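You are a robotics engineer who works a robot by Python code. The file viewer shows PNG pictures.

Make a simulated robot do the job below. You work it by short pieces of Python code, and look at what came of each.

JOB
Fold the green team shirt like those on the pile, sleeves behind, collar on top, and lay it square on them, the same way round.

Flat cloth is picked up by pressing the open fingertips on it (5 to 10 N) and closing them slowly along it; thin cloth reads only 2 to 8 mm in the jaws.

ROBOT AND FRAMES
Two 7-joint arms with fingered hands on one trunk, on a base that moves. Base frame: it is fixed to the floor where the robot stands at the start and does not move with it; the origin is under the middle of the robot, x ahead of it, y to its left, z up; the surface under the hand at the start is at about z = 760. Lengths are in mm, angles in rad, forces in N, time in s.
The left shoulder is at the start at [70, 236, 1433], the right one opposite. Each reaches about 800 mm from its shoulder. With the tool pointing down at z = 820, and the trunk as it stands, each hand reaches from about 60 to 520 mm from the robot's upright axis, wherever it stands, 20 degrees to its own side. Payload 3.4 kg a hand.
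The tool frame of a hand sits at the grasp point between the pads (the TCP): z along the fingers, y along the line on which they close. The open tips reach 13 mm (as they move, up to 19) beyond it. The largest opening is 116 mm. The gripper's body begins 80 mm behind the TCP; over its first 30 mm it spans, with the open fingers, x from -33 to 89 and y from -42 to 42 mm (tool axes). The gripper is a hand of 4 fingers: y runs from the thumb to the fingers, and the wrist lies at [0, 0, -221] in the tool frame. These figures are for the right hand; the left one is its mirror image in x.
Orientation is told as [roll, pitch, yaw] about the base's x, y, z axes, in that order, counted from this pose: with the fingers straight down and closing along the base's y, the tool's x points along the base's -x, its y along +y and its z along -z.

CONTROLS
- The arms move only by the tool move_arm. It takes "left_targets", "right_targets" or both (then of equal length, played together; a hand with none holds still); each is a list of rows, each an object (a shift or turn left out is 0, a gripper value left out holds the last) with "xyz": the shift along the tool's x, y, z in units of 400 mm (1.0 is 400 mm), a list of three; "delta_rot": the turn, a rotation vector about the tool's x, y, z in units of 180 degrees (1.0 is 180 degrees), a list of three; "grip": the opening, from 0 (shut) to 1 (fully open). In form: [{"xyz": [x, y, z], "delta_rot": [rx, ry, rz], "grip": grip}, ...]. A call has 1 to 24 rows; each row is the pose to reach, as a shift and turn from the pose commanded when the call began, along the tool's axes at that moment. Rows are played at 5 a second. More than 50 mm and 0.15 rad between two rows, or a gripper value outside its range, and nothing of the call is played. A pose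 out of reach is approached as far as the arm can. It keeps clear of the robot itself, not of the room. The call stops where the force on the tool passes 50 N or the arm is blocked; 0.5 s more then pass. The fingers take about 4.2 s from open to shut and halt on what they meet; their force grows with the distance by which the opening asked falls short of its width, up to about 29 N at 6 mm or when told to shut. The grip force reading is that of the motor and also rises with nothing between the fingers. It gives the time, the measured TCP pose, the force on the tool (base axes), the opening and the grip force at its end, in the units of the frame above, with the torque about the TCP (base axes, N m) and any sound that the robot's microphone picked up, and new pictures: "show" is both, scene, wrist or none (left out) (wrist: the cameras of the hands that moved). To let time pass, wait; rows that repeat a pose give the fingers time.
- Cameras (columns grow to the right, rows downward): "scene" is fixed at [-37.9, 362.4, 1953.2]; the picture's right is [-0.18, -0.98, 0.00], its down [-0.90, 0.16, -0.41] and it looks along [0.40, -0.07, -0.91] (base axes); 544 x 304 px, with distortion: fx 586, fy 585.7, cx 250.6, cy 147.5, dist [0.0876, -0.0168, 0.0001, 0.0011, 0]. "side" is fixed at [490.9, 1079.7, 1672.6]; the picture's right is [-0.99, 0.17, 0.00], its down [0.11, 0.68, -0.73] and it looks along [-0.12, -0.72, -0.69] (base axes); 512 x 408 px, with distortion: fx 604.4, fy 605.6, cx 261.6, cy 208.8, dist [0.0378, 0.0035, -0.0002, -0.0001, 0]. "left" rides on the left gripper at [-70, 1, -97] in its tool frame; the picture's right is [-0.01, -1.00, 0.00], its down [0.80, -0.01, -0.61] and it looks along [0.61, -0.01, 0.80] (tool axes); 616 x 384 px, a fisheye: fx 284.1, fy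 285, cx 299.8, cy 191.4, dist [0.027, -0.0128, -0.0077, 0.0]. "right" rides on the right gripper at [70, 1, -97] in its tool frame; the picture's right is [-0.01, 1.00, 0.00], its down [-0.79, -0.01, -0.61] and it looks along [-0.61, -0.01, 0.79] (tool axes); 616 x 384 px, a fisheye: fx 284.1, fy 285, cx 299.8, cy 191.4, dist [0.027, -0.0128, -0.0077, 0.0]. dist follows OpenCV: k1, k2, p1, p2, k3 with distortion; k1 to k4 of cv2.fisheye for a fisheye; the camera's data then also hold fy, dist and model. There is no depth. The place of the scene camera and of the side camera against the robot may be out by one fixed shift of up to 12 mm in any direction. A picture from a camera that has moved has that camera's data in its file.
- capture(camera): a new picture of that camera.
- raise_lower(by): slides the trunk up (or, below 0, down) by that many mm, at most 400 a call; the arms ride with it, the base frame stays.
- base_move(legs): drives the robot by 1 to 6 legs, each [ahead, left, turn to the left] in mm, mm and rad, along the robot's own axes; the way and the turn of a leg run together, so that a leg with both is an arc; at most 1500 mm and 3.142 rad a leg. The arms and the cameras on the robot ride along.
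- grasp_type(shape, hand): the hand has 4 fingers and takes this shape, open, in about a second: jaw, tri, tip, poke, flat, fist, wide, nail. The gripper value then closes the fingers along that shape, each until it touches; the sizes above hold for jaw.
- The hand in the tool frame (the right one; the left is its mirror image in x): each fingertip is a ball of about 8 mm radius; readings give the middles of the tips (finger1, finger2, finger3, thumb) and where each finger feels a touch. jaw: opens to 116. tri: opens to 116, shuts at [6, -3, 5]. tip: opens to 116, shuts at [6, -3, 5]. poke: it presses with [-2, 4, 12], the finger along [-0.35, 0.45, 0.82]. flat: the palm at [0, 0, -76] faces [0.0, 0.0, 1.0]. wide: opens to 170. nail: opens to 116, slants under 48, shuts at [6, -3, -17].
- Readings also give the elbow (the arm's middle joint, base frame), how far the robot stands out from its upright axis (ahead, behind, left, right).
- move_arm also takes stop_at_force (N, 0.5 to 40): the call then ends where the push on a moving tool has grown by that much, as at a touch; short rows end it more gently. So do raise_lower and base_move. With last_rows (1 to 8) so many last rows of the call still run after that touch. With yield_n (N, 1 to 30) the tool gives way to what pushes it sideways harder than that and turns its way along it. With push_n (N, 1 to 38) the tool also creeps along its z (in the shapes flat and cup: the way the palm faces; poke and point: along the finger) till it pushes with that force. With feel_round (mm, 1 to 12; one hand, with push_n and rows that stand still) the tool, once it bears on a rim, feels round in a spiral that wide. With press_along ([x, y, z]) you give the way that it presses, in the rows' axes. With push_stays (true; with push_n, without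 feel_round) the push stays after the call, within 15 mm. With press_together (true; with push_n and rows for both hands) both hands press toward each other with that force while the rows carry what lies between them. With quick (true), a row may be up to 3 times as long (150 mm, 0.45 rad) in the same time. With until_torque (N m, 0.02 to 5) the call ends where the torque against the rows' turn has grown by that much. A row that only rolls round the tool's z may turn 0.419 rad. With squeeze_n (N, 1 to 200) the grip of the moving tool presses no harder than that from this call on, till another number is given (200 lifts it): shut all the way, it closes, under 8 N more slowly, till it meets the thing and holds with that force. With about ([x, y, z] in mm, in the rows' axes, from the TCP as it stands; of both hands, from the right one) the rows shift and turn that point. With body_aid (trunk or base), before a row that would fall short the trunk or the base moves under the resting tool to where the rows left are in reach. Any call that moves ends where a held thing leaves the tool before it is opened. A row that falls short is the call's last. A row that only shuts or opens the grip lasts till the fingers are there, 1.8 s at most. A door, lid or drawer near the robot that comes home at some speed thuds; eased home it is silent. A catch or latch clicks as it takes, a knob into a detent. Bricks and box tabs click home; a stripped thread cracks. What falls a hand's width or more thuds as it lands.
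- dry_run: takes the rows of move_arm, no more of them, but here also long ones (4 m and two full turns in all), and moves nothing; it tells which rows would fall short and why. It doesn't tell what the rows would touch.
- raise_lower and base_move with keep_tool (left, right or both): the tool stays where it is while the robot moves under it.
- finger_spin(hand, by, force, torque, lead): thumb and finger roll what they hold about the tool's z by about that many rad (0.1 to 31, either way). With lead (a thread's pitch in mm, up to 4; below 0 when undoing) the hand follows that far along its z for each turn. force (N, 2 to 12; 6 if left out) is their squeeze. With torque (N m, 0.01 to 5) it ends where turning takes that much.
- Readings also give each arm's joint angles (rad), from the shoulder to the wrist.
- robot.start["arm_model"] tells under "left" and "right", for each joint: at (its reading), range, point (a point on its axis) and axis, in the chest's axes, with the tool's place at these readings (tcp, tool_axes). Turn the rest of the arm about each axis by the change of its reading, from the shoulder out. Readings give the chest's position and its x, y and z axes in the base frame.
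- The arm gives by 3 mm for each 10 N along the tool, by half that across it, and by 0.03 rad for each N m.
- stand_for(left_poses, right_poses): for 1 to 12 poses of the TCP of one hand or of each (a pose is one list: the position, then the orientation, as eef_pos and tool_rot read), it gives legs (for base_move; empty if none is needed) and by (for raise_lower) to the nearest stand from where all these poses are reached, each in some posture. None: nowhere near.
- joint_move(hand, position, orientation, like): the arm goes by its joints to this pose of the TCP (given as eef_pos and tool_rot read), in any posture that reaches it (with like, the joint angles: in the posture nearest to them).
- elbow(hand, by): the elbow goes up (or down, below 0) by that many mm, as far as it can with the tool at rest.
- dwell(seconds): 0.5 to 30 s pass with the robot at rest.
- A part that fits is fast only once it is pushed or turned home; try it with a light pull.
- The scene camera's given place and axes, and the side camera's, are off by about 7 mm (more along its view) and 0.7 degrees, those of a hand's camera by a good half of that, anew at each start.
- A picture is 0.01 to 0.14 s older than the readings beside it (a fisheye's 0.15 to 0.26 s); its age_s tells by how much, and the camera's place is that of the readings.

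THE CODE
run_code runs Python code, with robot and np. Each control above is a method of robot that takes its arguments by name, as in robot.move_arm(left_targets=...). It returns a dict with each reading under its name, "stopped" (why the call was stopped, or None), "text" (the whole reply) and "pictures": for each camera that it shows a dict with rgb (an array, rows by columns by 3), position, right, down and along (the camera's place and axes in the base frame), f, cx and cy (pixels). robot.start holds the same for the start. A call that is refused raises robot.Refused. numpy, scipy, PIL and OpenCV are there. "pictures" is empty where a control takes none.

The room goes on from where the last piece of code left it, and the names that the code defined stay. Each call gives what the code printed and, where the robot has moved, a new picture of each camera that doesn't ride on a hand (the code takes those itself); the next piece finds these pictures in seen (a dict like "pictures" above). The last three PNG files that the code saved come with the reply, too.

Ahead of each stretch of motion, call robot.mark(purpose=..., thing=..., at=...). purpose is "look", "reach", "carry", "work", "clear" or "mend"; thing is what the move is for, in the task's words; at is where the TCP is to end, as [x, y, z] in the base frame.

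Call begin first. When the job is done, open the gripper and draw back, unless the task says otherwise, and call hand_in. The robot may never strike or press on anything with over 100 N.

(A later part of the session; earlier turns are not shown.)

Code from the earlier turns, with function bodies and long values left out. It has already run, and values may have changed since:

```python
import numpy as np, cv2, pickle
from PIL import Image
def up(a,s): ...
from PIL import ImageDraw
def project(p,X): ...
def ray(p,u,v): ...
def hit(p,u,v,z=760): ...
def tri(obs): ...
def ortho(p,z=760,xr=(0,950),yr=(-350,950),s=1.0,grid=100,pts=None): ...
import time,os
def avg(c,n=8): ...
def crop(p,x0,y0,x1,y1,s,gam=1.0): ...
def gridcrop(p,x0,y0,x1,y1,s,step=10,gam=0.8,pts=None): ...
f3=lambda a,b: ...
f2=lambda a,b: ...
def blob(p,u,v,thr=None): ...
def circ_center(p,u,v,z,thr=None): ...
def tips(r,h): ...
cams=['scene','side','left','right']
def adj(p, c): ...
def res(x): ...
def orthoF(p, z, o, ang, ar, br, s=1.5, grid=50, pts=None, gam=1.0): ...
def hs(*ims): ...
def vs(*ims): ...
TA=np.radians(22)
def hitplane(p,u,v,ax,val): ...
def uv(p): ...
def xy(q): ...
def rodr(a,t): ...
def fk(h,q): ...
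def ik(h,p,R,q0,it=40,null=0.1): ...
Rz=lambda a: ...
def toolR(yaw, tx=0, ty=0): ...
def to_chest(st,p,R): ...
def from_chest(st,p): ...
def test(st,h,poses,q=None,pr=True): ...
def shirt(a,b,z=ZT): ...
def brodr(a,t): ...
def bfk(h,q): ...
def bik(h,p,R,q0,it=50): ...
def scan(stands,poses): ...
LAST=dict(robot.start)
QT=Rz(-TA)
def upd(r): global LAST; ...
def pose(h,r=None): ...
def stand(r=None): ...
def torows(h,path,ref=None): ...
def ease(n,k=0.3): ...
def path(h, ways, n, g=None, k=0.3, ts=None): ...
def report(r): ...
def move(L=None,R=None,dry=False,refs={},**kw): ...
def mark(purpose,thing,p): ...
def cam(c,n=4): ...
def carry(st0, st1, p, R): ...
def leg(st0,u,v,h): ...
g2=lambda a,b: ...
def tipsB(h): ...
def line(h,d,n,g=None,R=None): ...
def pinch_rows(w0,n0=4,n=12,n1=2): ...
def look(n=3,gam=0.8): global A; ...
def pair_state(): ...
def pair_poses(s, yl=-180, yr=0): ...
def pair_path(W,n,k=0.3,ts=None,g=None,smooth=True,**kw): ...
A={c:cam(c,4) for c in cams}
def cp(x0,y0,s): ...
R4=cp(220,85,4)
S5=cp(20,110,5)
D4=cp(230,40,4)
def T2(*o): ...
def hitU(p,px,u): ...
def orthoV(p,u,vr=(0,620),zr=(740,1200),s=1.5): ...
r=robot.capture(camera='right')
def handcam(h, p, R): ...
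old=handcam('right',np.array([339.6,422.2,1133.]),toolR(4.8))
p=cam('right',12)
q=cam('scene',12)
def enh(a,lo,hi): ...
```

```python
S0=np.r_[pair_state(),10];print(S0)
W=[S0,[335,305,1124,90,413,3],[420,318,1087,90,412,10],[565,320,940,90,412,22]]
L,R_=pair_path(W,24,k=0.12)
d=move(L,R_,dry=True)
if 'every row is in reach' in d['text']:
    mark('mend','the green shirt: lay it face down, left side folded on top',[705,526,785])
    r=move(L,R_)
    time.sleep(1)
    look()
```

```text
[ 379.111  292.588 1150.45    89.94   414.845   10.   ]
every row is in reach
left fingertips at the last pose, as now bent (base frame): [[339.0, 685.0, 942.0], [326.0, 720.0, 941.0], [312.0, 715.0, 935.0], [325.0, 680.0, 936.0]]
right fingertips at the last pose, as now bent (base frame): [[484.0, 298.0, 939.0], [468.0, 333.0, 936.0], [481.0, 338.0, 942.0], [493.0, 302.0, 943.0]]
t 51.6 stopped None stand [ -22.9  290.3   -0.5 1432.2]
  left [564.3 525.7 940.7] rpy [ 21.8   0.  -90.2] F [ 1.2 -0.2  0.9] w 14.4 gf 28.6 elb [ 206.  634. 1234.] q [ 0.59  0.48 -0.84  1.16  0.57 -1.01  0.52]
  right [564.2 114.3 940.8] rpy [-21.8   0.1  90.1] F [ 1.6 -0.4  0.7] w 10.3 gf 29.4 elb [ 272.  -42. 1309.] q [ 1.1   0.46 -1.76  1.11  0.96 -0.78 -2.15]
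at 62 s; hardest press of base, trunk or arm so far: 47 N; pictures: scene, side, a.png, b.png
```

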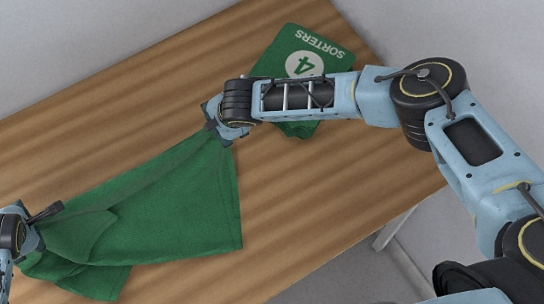

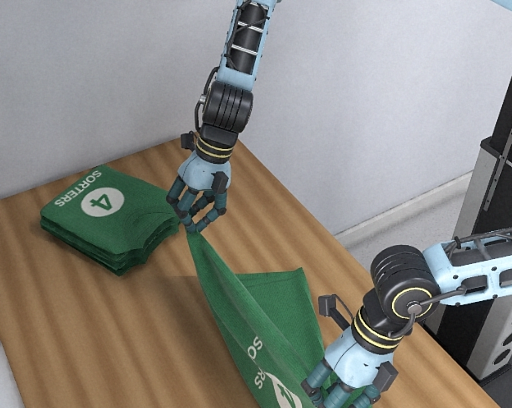

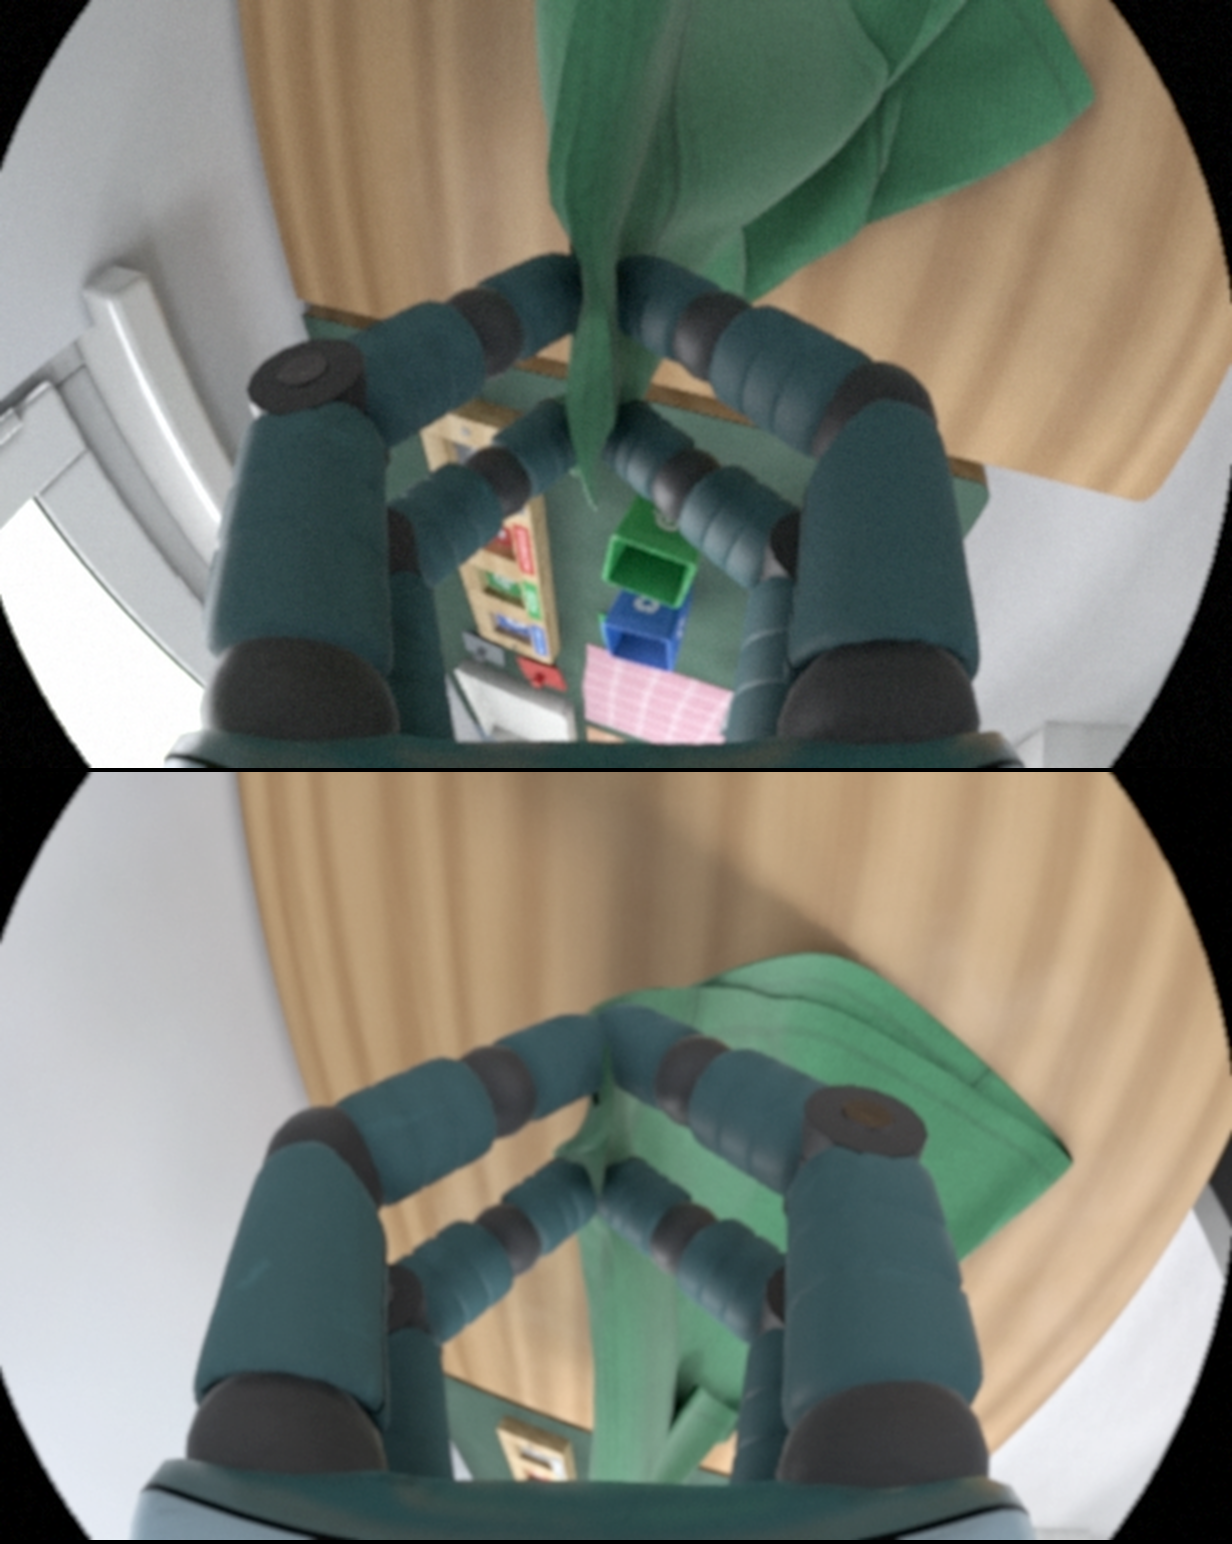

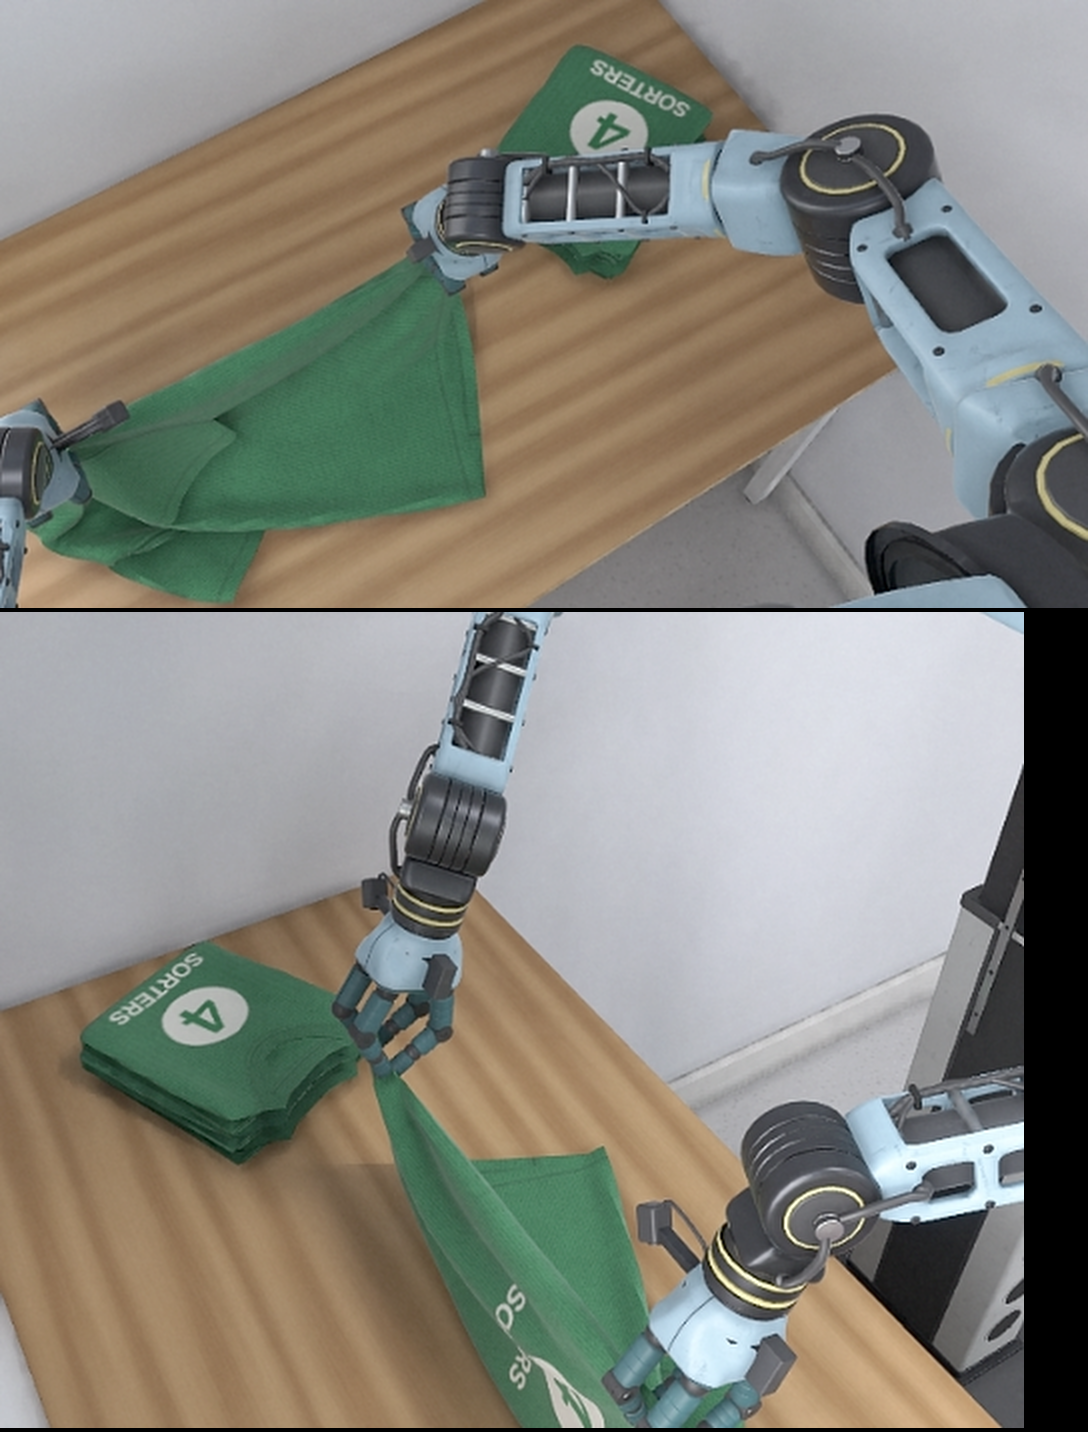

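```python
def top(p,z=763,ur=(240,800),vr=(-20,680),s=1.4,gam=0.75,pts=None,grid=50): return orthoF(p,z,np.zeros(2),TA,ur,vr,s=s,gam=gam,grid=grid,pts=None if pts is None else [xy(q) for q in pts])
vs(top(A['scene']),top(A['left'])).save('a.png')
Image.fromarray(crop(A['right'],240,80,560,300,5,0.9)).save('b.png')
print(LAST['right_fingertips'])
```

```text
[[18.5, 5.8, 2.3], [-18.9, 7.0, 2.0], [-19.4, -7.2, 2.4], [19.5, -4.3, 0.2]]
at 62 s; hardest press of base, trunk or arm so far: 47 N; pictures: a.png, b.png
```

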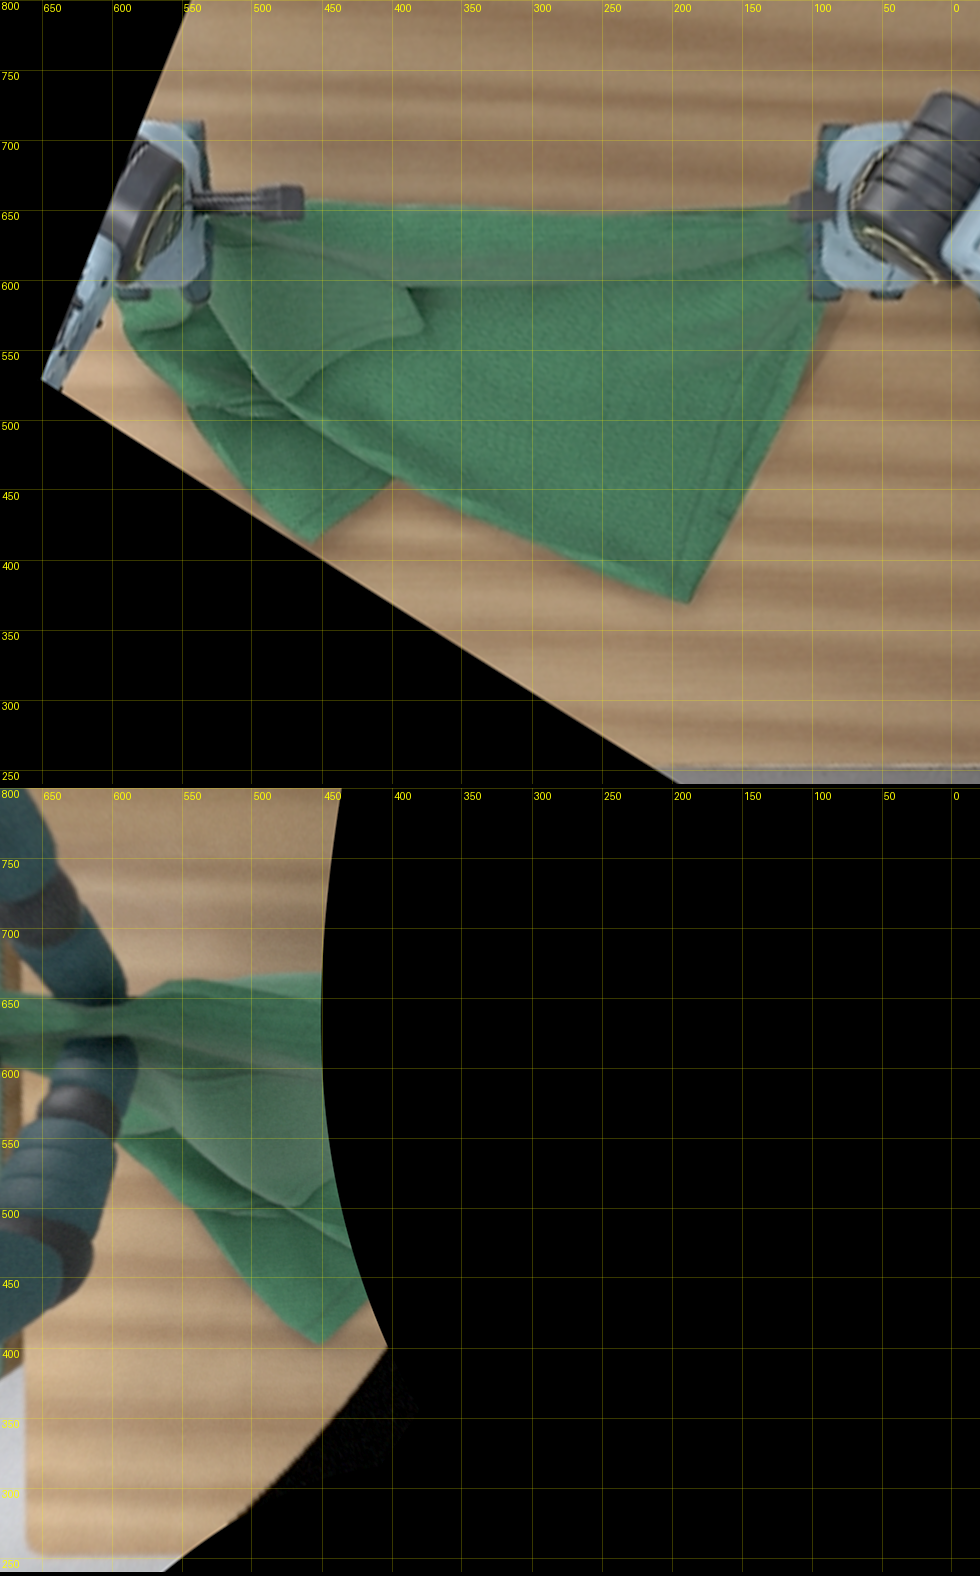

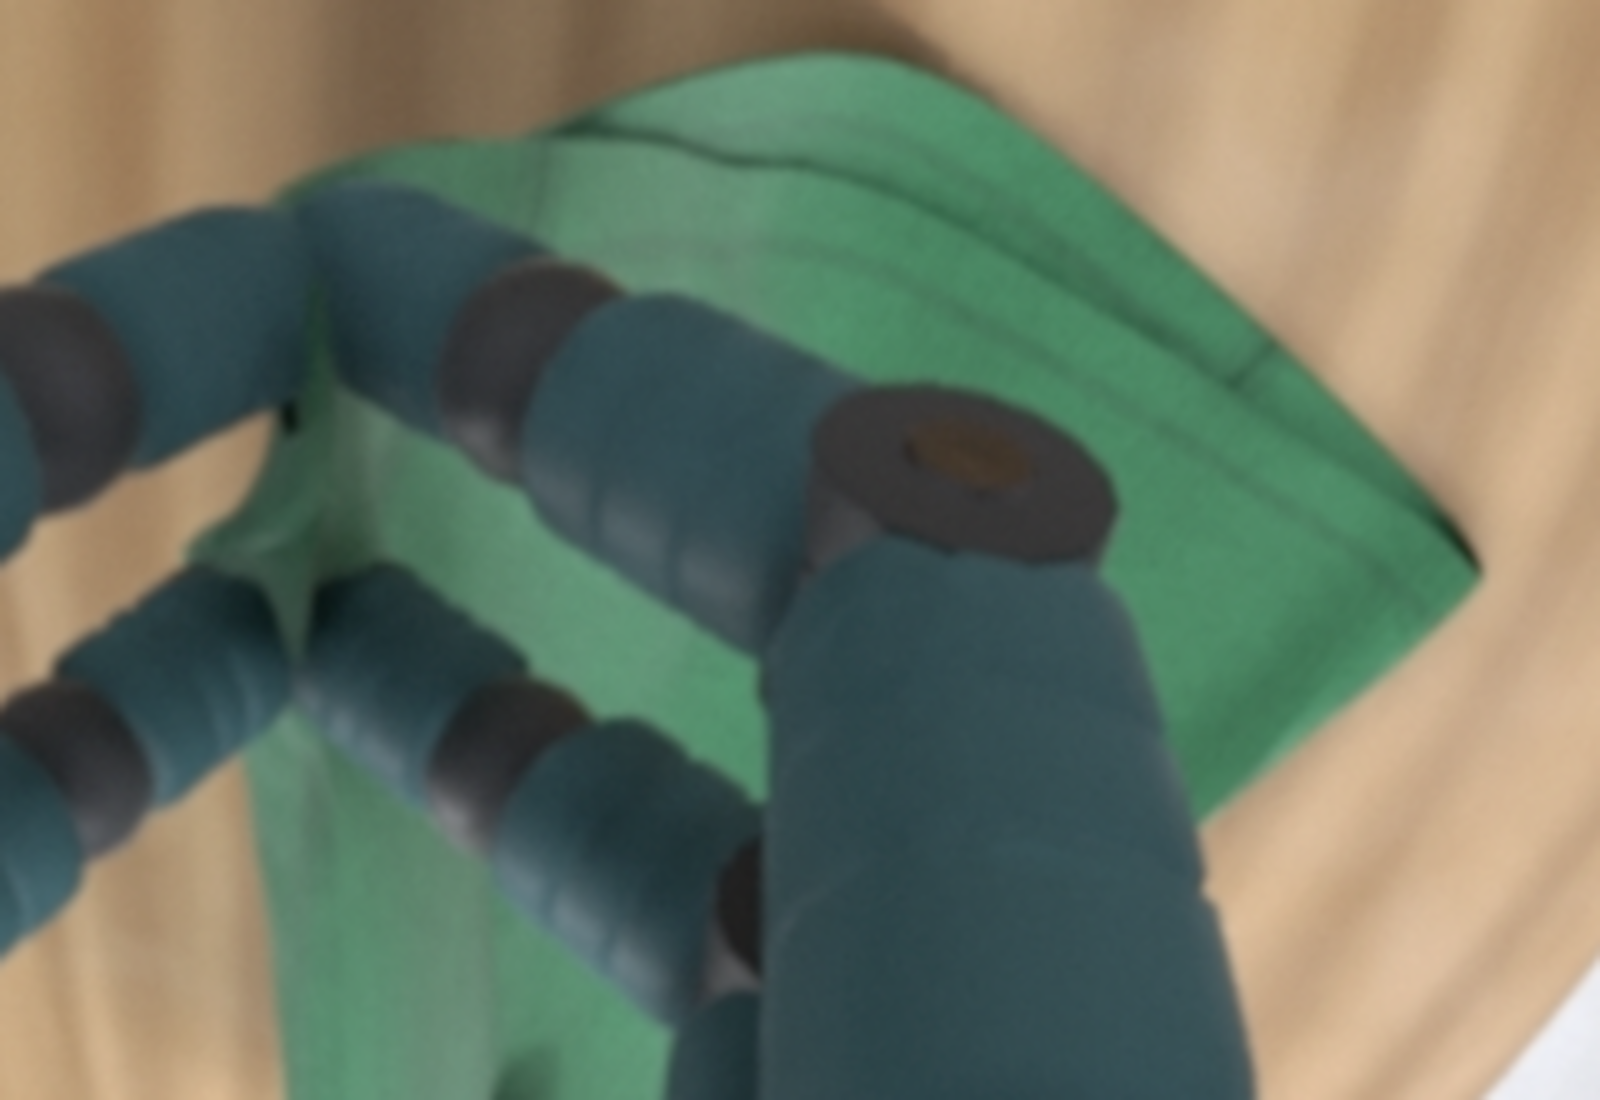

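```python
r=robot.capture(camera='scene');print(np.round(stand()),pair_state())
ST2=(70,385,0,1270)
test(ST2,'right',[(np.array([564,114,941.]),toolR(90,22)),(np.array([695,114,800.]),toolR(90,25)),(np.array([435,455,776.]),toolR(0)),(np.array([435,455,776.]),toolR(60))],q=np.array(LAST['right_joint angles']))
test(ST2,'left',[(np.array([564,526,941.]),toolR(-90,-22)),(np.array([695,526,800.]),toolR(-90,-25))],q=np.array(LAST['left_joint angles']))
mark('mend','the green shirt: lay it down to take the twist out of its hem',[695,526,800])
r=upd(robot.base_move(legs=[leg(stand(),70,385,0)],keep_tool='both'));report(r)
if not r['stopped']:
    r=upd(robot.raise_lower(by=1270-stand()[3],keep_tool='both'));report(r)
print(pair_state())
```

```text
[ -23.  290.   -0. 1432.] [564.252 319.977 940.75   89.982 411.41 ]
  right [564. 114. 941.] err 0 0.00 q [ 1.26  1.17 -1.62  2.    0.99 -1.09 -2.15] margin 0.51 j4 elbow [ 271.  -91. 1228.] sw 360
  right [695. 114. 800.] err 0 0.00 q [ 1.07  0.61 -1.64  1.02  1.07 -0.69 -2.45] margin 0.55 j7 elbow [ 356.   17. 1153.] sw 531
  right [435. 455. 776.] err 0 0.00 q [ 0.74  0.   -1.48  1.25  0.75 -1.4  -0.29] margin 0.40 j2 elbow [ 332.  178. 1070.] sw 502
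  right [435. 455. 776.] err 0 0.00 q [ 0.84  0.   -1.61  1.25  0.88 -1.33 -1.27] margin 0.41 j2 elbow [ 349.  177. 1087.] sw 502
  left [564. 526. 941.] err 0 0.00 q [ 0.68  0.65 -0.96  1.96  0.61 -1.57  0.98] margin 0.44 j6 elbow [ 303.  769. 1101.] sw 371
  left [695. 526. 800.] err 0 0.00 q [ 0.79  0.26 -1.06  0.96  0.54 -0.98  0.7 ] margin 0.67 j2 elbow [ 348.  669. 1091.] sw 539
t 70.0 stopped None stand [  70.2  385.9    0.2 1432.1]
  left [564.7 526.3 940.5] rpy [ 21.9   0.1 -89.6] F [ 0.9  0.5 -0.2] w 14.4 gf 28.4 elb [ 258.  726. 1206.] q [ 0.41  0.47 -0.94  1.55  0.32 -1.19  0.87]
  right [565.5 114.2 940.4] rpy [-22.    0.   90.1] F [-4.4  5.9  2.3] w 8.7 gf 28.8 elb [ 305.  -49. 1335.] q [ 1.07  0.92 -1.84  1.6   0.73 -0.73 -1.98]
t 73.6 stopped None stand [  70.1  385.8    0.2 1272.2]
  left [564.7 525.8 941.2] rpy [ 21.9   0.  -89.7] F [ 1.5 -0.3  0.8] w 14.4 gf 29.0 elb [ 284.  749. 1076.] q [ 0.55  0.55 -0.81  1.94  0.5  -1.64  0.87]
  right [565.8 114.4 941.6] rpy [-22.    0.   90.1] F [ 0.5 -0.4  0.8] w 8.0 gf 29.1 elb [ 274.  -89. 1240.] q [ 1.37  1.16 -1.74  2.    1.   -1.05 -2.13]
[565.274 320.103 941.4    90.158 411.49 ]
at 74 s; hardest press of base, trunk or arm so far: 47 N; pictures: scene, side
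```

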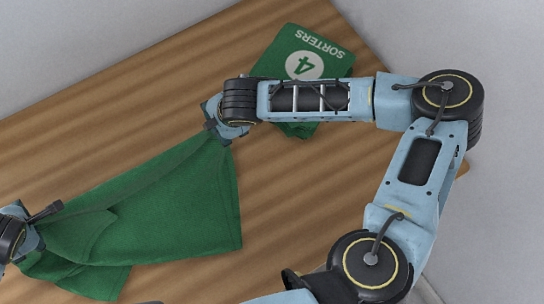

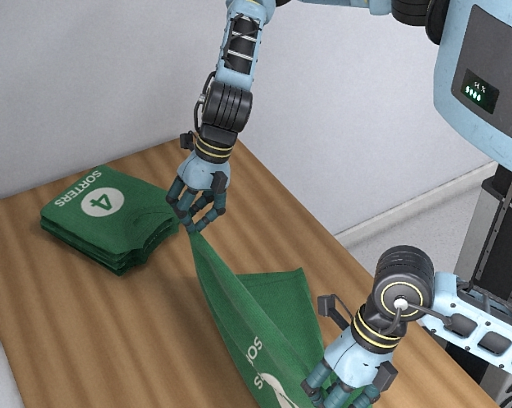

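```python
S0=np.r_[pair_state(),22]
L,R_=pair_path([S0,[712,320,795,90,410,28]],12)
d=move(L,R_,dry=True)
if 'every row is in reach' in d['text']:
    r=move(L,R_)
    print(r['right_fingertips'])
    look(n=1)
    top(A['scene']).save('c.png')
```

```text
every row is in reach
left fingertips at the last pose, as now bent (base frame): [[476.0, 740.0, 796.0], [464.0, 776.0, 796.0], [450.0, 771.0, 788.0], [463.0, 736.0, 789.0]]
right fingertips at the last pose, as now bent (base frame): [[620.0, 355.0, 788.0], [604.0, 390.0, 789.0], [616.0, 394.0, 795.0], [625.0, 357.0, 796.0]]
t 80.6 stopped None stand [  70.1  385.8    0.2 1272.2]
  left [712.6 527.2 793.5] rpy [ 27.8   0.  -89.7] F [ 0.9 -0.2  1.1] w 14.4 gf 29.3 elb [ 341.  644. 1085.] q [ 0.75  0.16 -0.88  0.82  0.39 -0.91  0.61]
  right [712.6 115.9 794. ] rpy [-27.7   0.1  90. ] F [ 0.2 -1.2  0.7] w 8.0 gf 29.2 elb [ 362.   35. 1155.] q [ 1.1   0.54 -1.72  0.91  1.11 -0.6  -2.45]
[[19.2, 6.9, 2.5], [-19.4, 8.7, 1.8], [-18.5, -5.7, 2.2], [19.2, -2.1, -1.6]]
at 84 s; hardest press of base, trunk or arm so far: 47 N; pictures: scene, side, a.png, b.png, c.png
```

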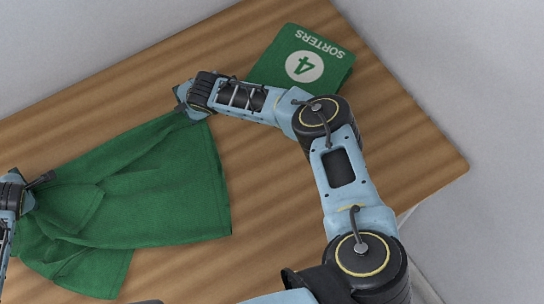

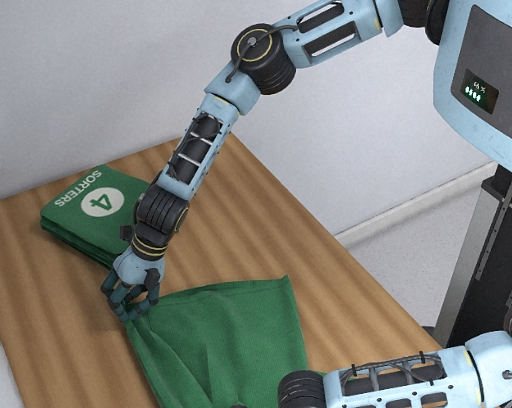

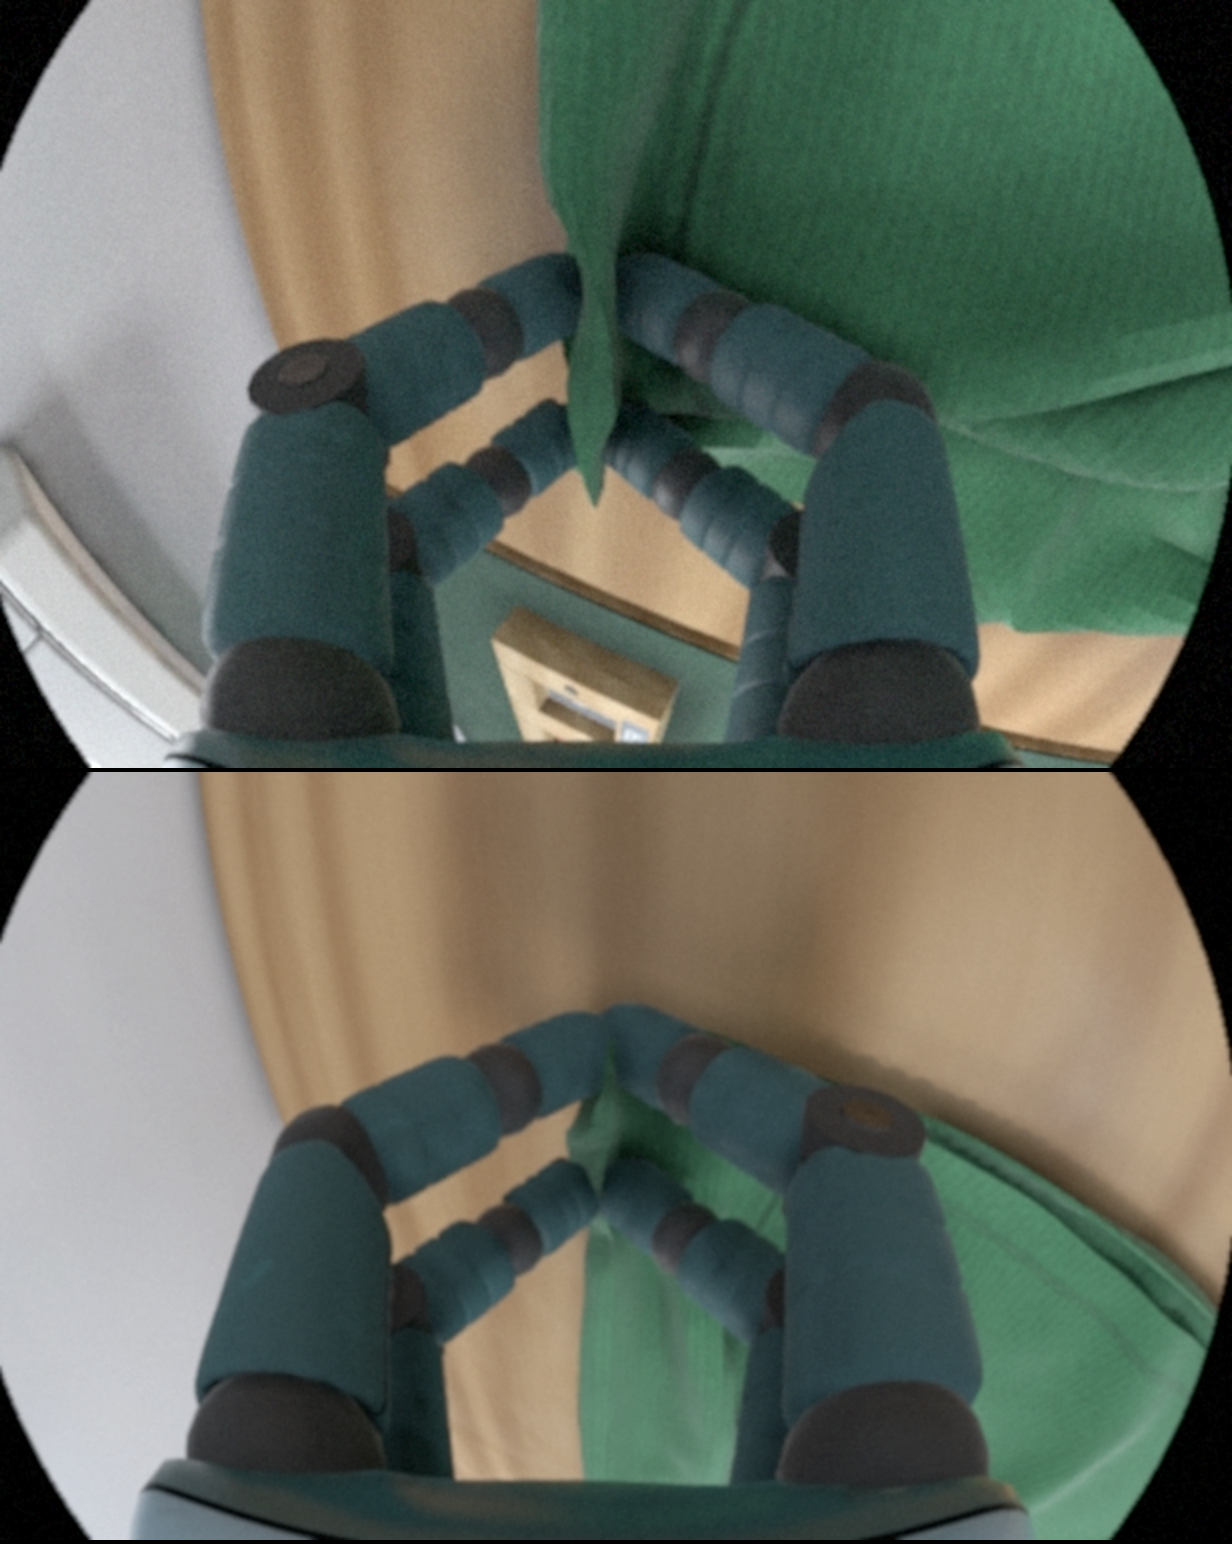

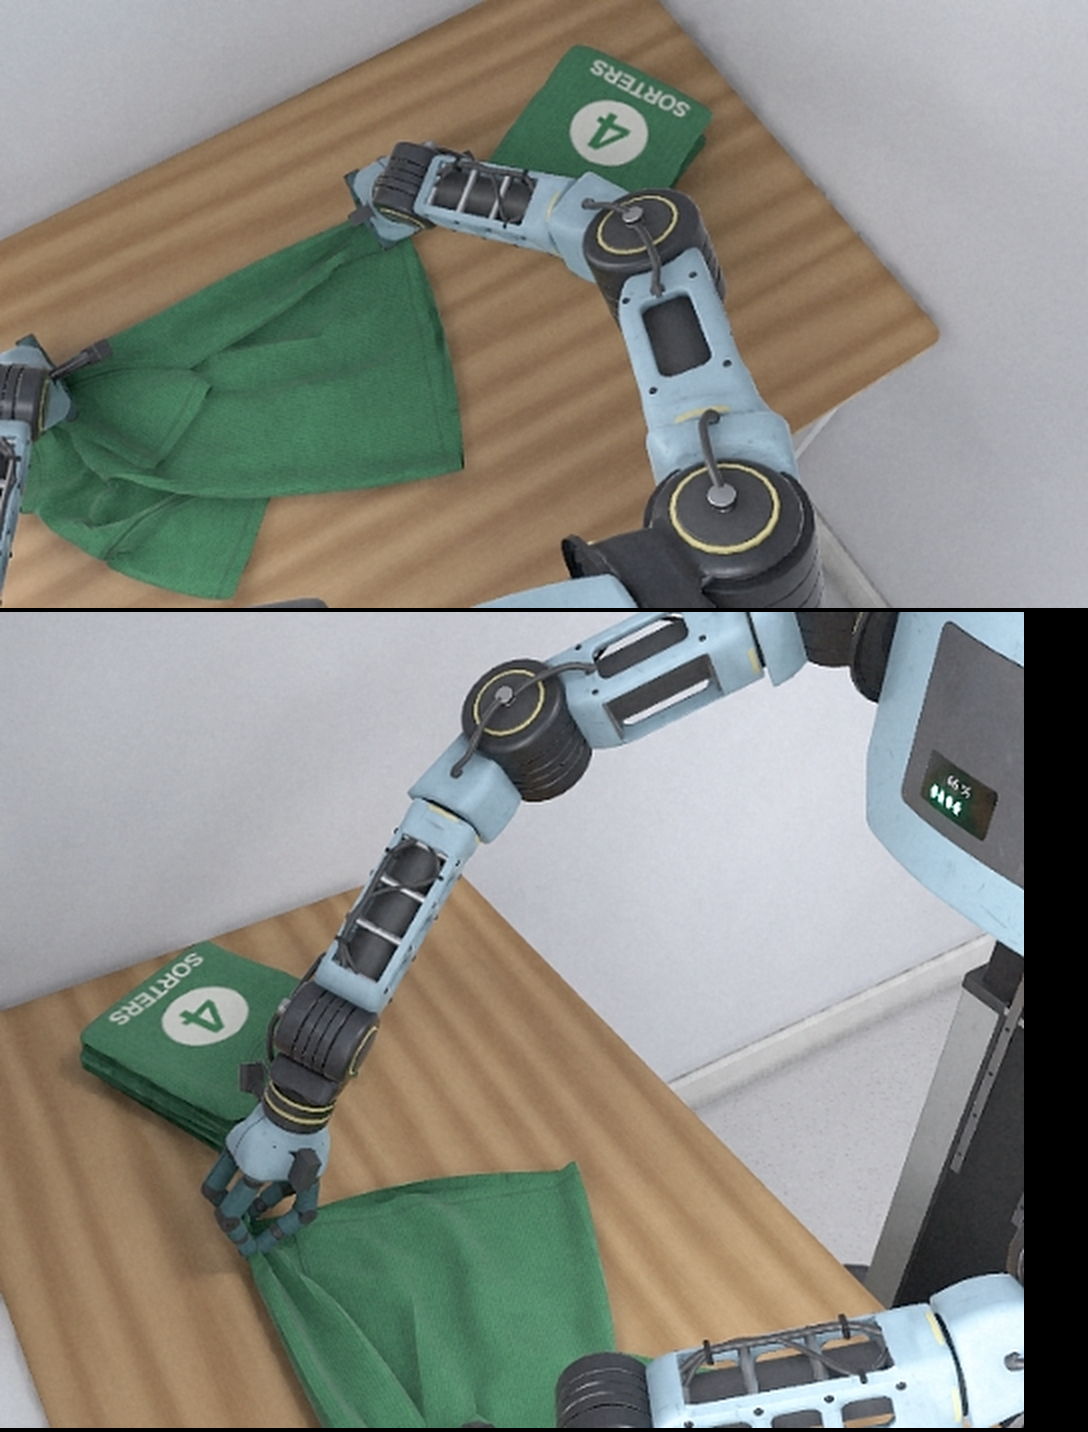

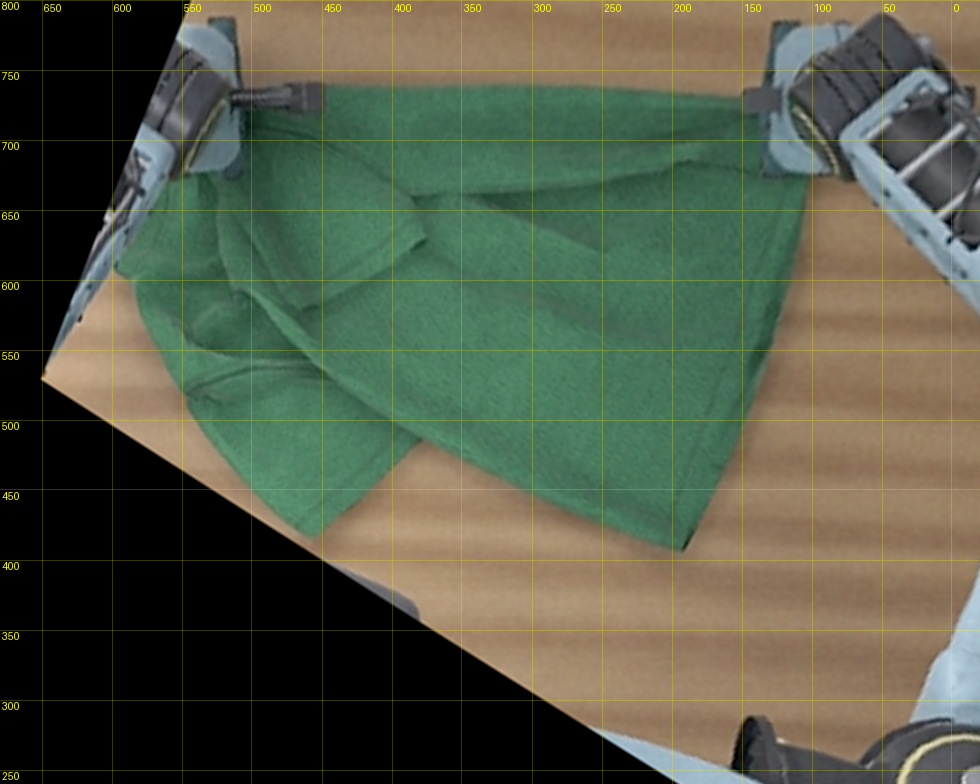

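```python
pr,Rr=pose('right')
tgt=np.array([463,458,790.])
P_=path('right',[(pr+[-10,0,45],toolR(88,24)),(np.array([560,300,870.]),toolR(65,10)),(np.array([470,445,835.]),toolR(45,0)),(tgt,toolR(43))],18,k=0.2)
R_=[(pr,Rr,26/116)]+[(p,R,min(56,26+10*i)/116) for i,(p,R,g) in enumerate(P_)]
d=move(None,R_,dry=True)
if 'every row is in reach' in d['text']:
    mark('mend','the green shirt, its right sleeve',tgt)
    r=move(None,R_)
    A={c:cam(c,1) for c in cams}
    hs(top(A['right'],ur=(360,600),vr=(330,590),s=3,grid=20,pts=[uv(t) for t in tipsB('right')]),crop(A['right'],100,0,500,384,2)).save('a.png')
```

```text
every row is in reach
right fingertips at the last pose, as now bent (base frame): [[243.0, 584.0, 786.0], [260.0, 618.0, 787.0], [270.0, 613.0, 787.0], [251.0, 580.0, 790.0]]
t 94.0 stopped None stand [  70.1  385.8    0.2 1270.5]
  left [712.6 528.2 793.4] rpy [ 27.8   0.  -89.7] F [ 0.9 -0.5  1.1] w 14.4 gf 29.2 elb [ 341.  645. 1084.] q [ 0.75  0.16 -0.88  0.83  0.39 -0.92  0.61]
  right [463.  458.5 789.1] rpy [-0.3 -0.3 43.1] F [0.1 0.1 0.5] w 55.5 gf 0.2 elb [ 366.  186. 1117.] q [ 0.99 -0.03 -1.71  1.18  1.04 -1.26 -0.99]
at 94 s; hardest press of base, trunk or arm so far: 47 N; pictures: scene, side, a.png
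```

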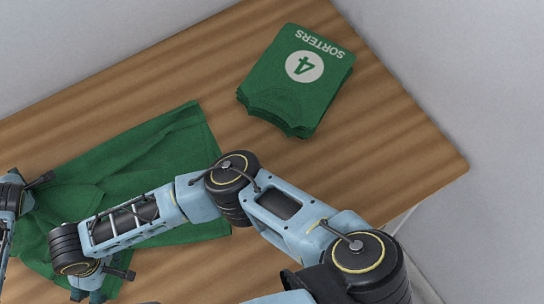

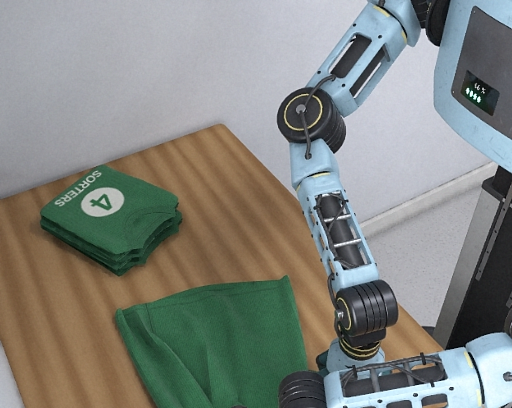

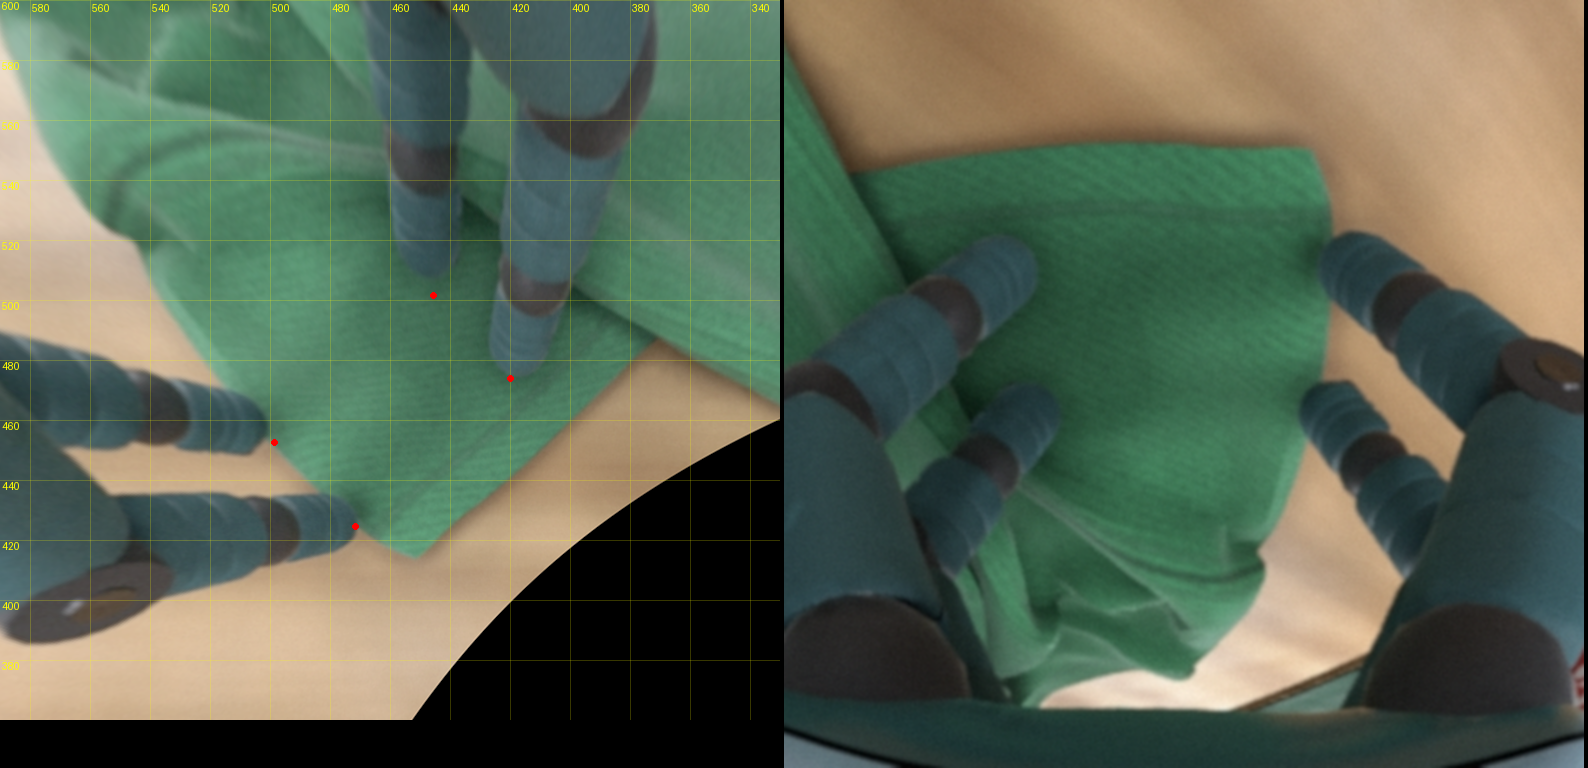

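```python
r=move(None,line('right',[2,-2,-13],3))
rows=pinch_rows(56,n0=5,n=10,n1=1)
r=upd(robot.move_arm(right_targets=rows,push_n=9));report(r);print(r['right_fingertips'])
p=cam('right',2);Image.fromarray(crop(p,130,30,470,370,3,0.8)).save('a.png')
```

```text
t 95.1 stopped None stand [  70.1  385.8    0.2 1270.5]
  left [712.6 528.2 793.5] rpy [ 27.8   0.  -89.7] F [ 0.7 -0.2  1.2] w 14.4 gf 28.9 elb [ 341.  645. 1084.] q [ 0.75  0.16 -0.88  0.83  0.39 -0.92  0.61]
  right [464.5 456.2 776.3] rpy [-0.3 -0.3 43.1] F [ 0.3 -0.2  0.2] w 55.5 gf 0.0 elb [ 364.  190. 1112.] q [ 0.96 -0.04 -1.71  1.13  1.03 -1.23 -1.01]
t 101.3 stopped None stand [  70.1  385.8    0.2 1270.6]
  left [711.8 527.8 794. ] rpy [ 27.8   0.  -89.7] F [ 1.4 -0.3  0.6] w 14.4 gf 29.1 elb [ 340.  644. 1084.] q [ 0.75  0.16 -0.88  0.82  0.39 -0.92  0.61]
  right [464.8 455.9 771.9] rpy [-0.4 -0.4 43.1] F [-0.7 -1.1  9.4] w 16.0 gf 28.7 elb [ 361.  192. 1110.] q [ 0.96 -0.04 -1.71  1.11  1.03 -1.22 -1.02]
[[19.4, 6.4, 0.1], [-18.9, 6.6, 1.6], [-19.0, -9.2, 1.9], [18.8, -10.0, 1.1]]
at 101 s; hardest press of base, trunk or arm so far: 47 N; pictures: scene, side, a.png
```

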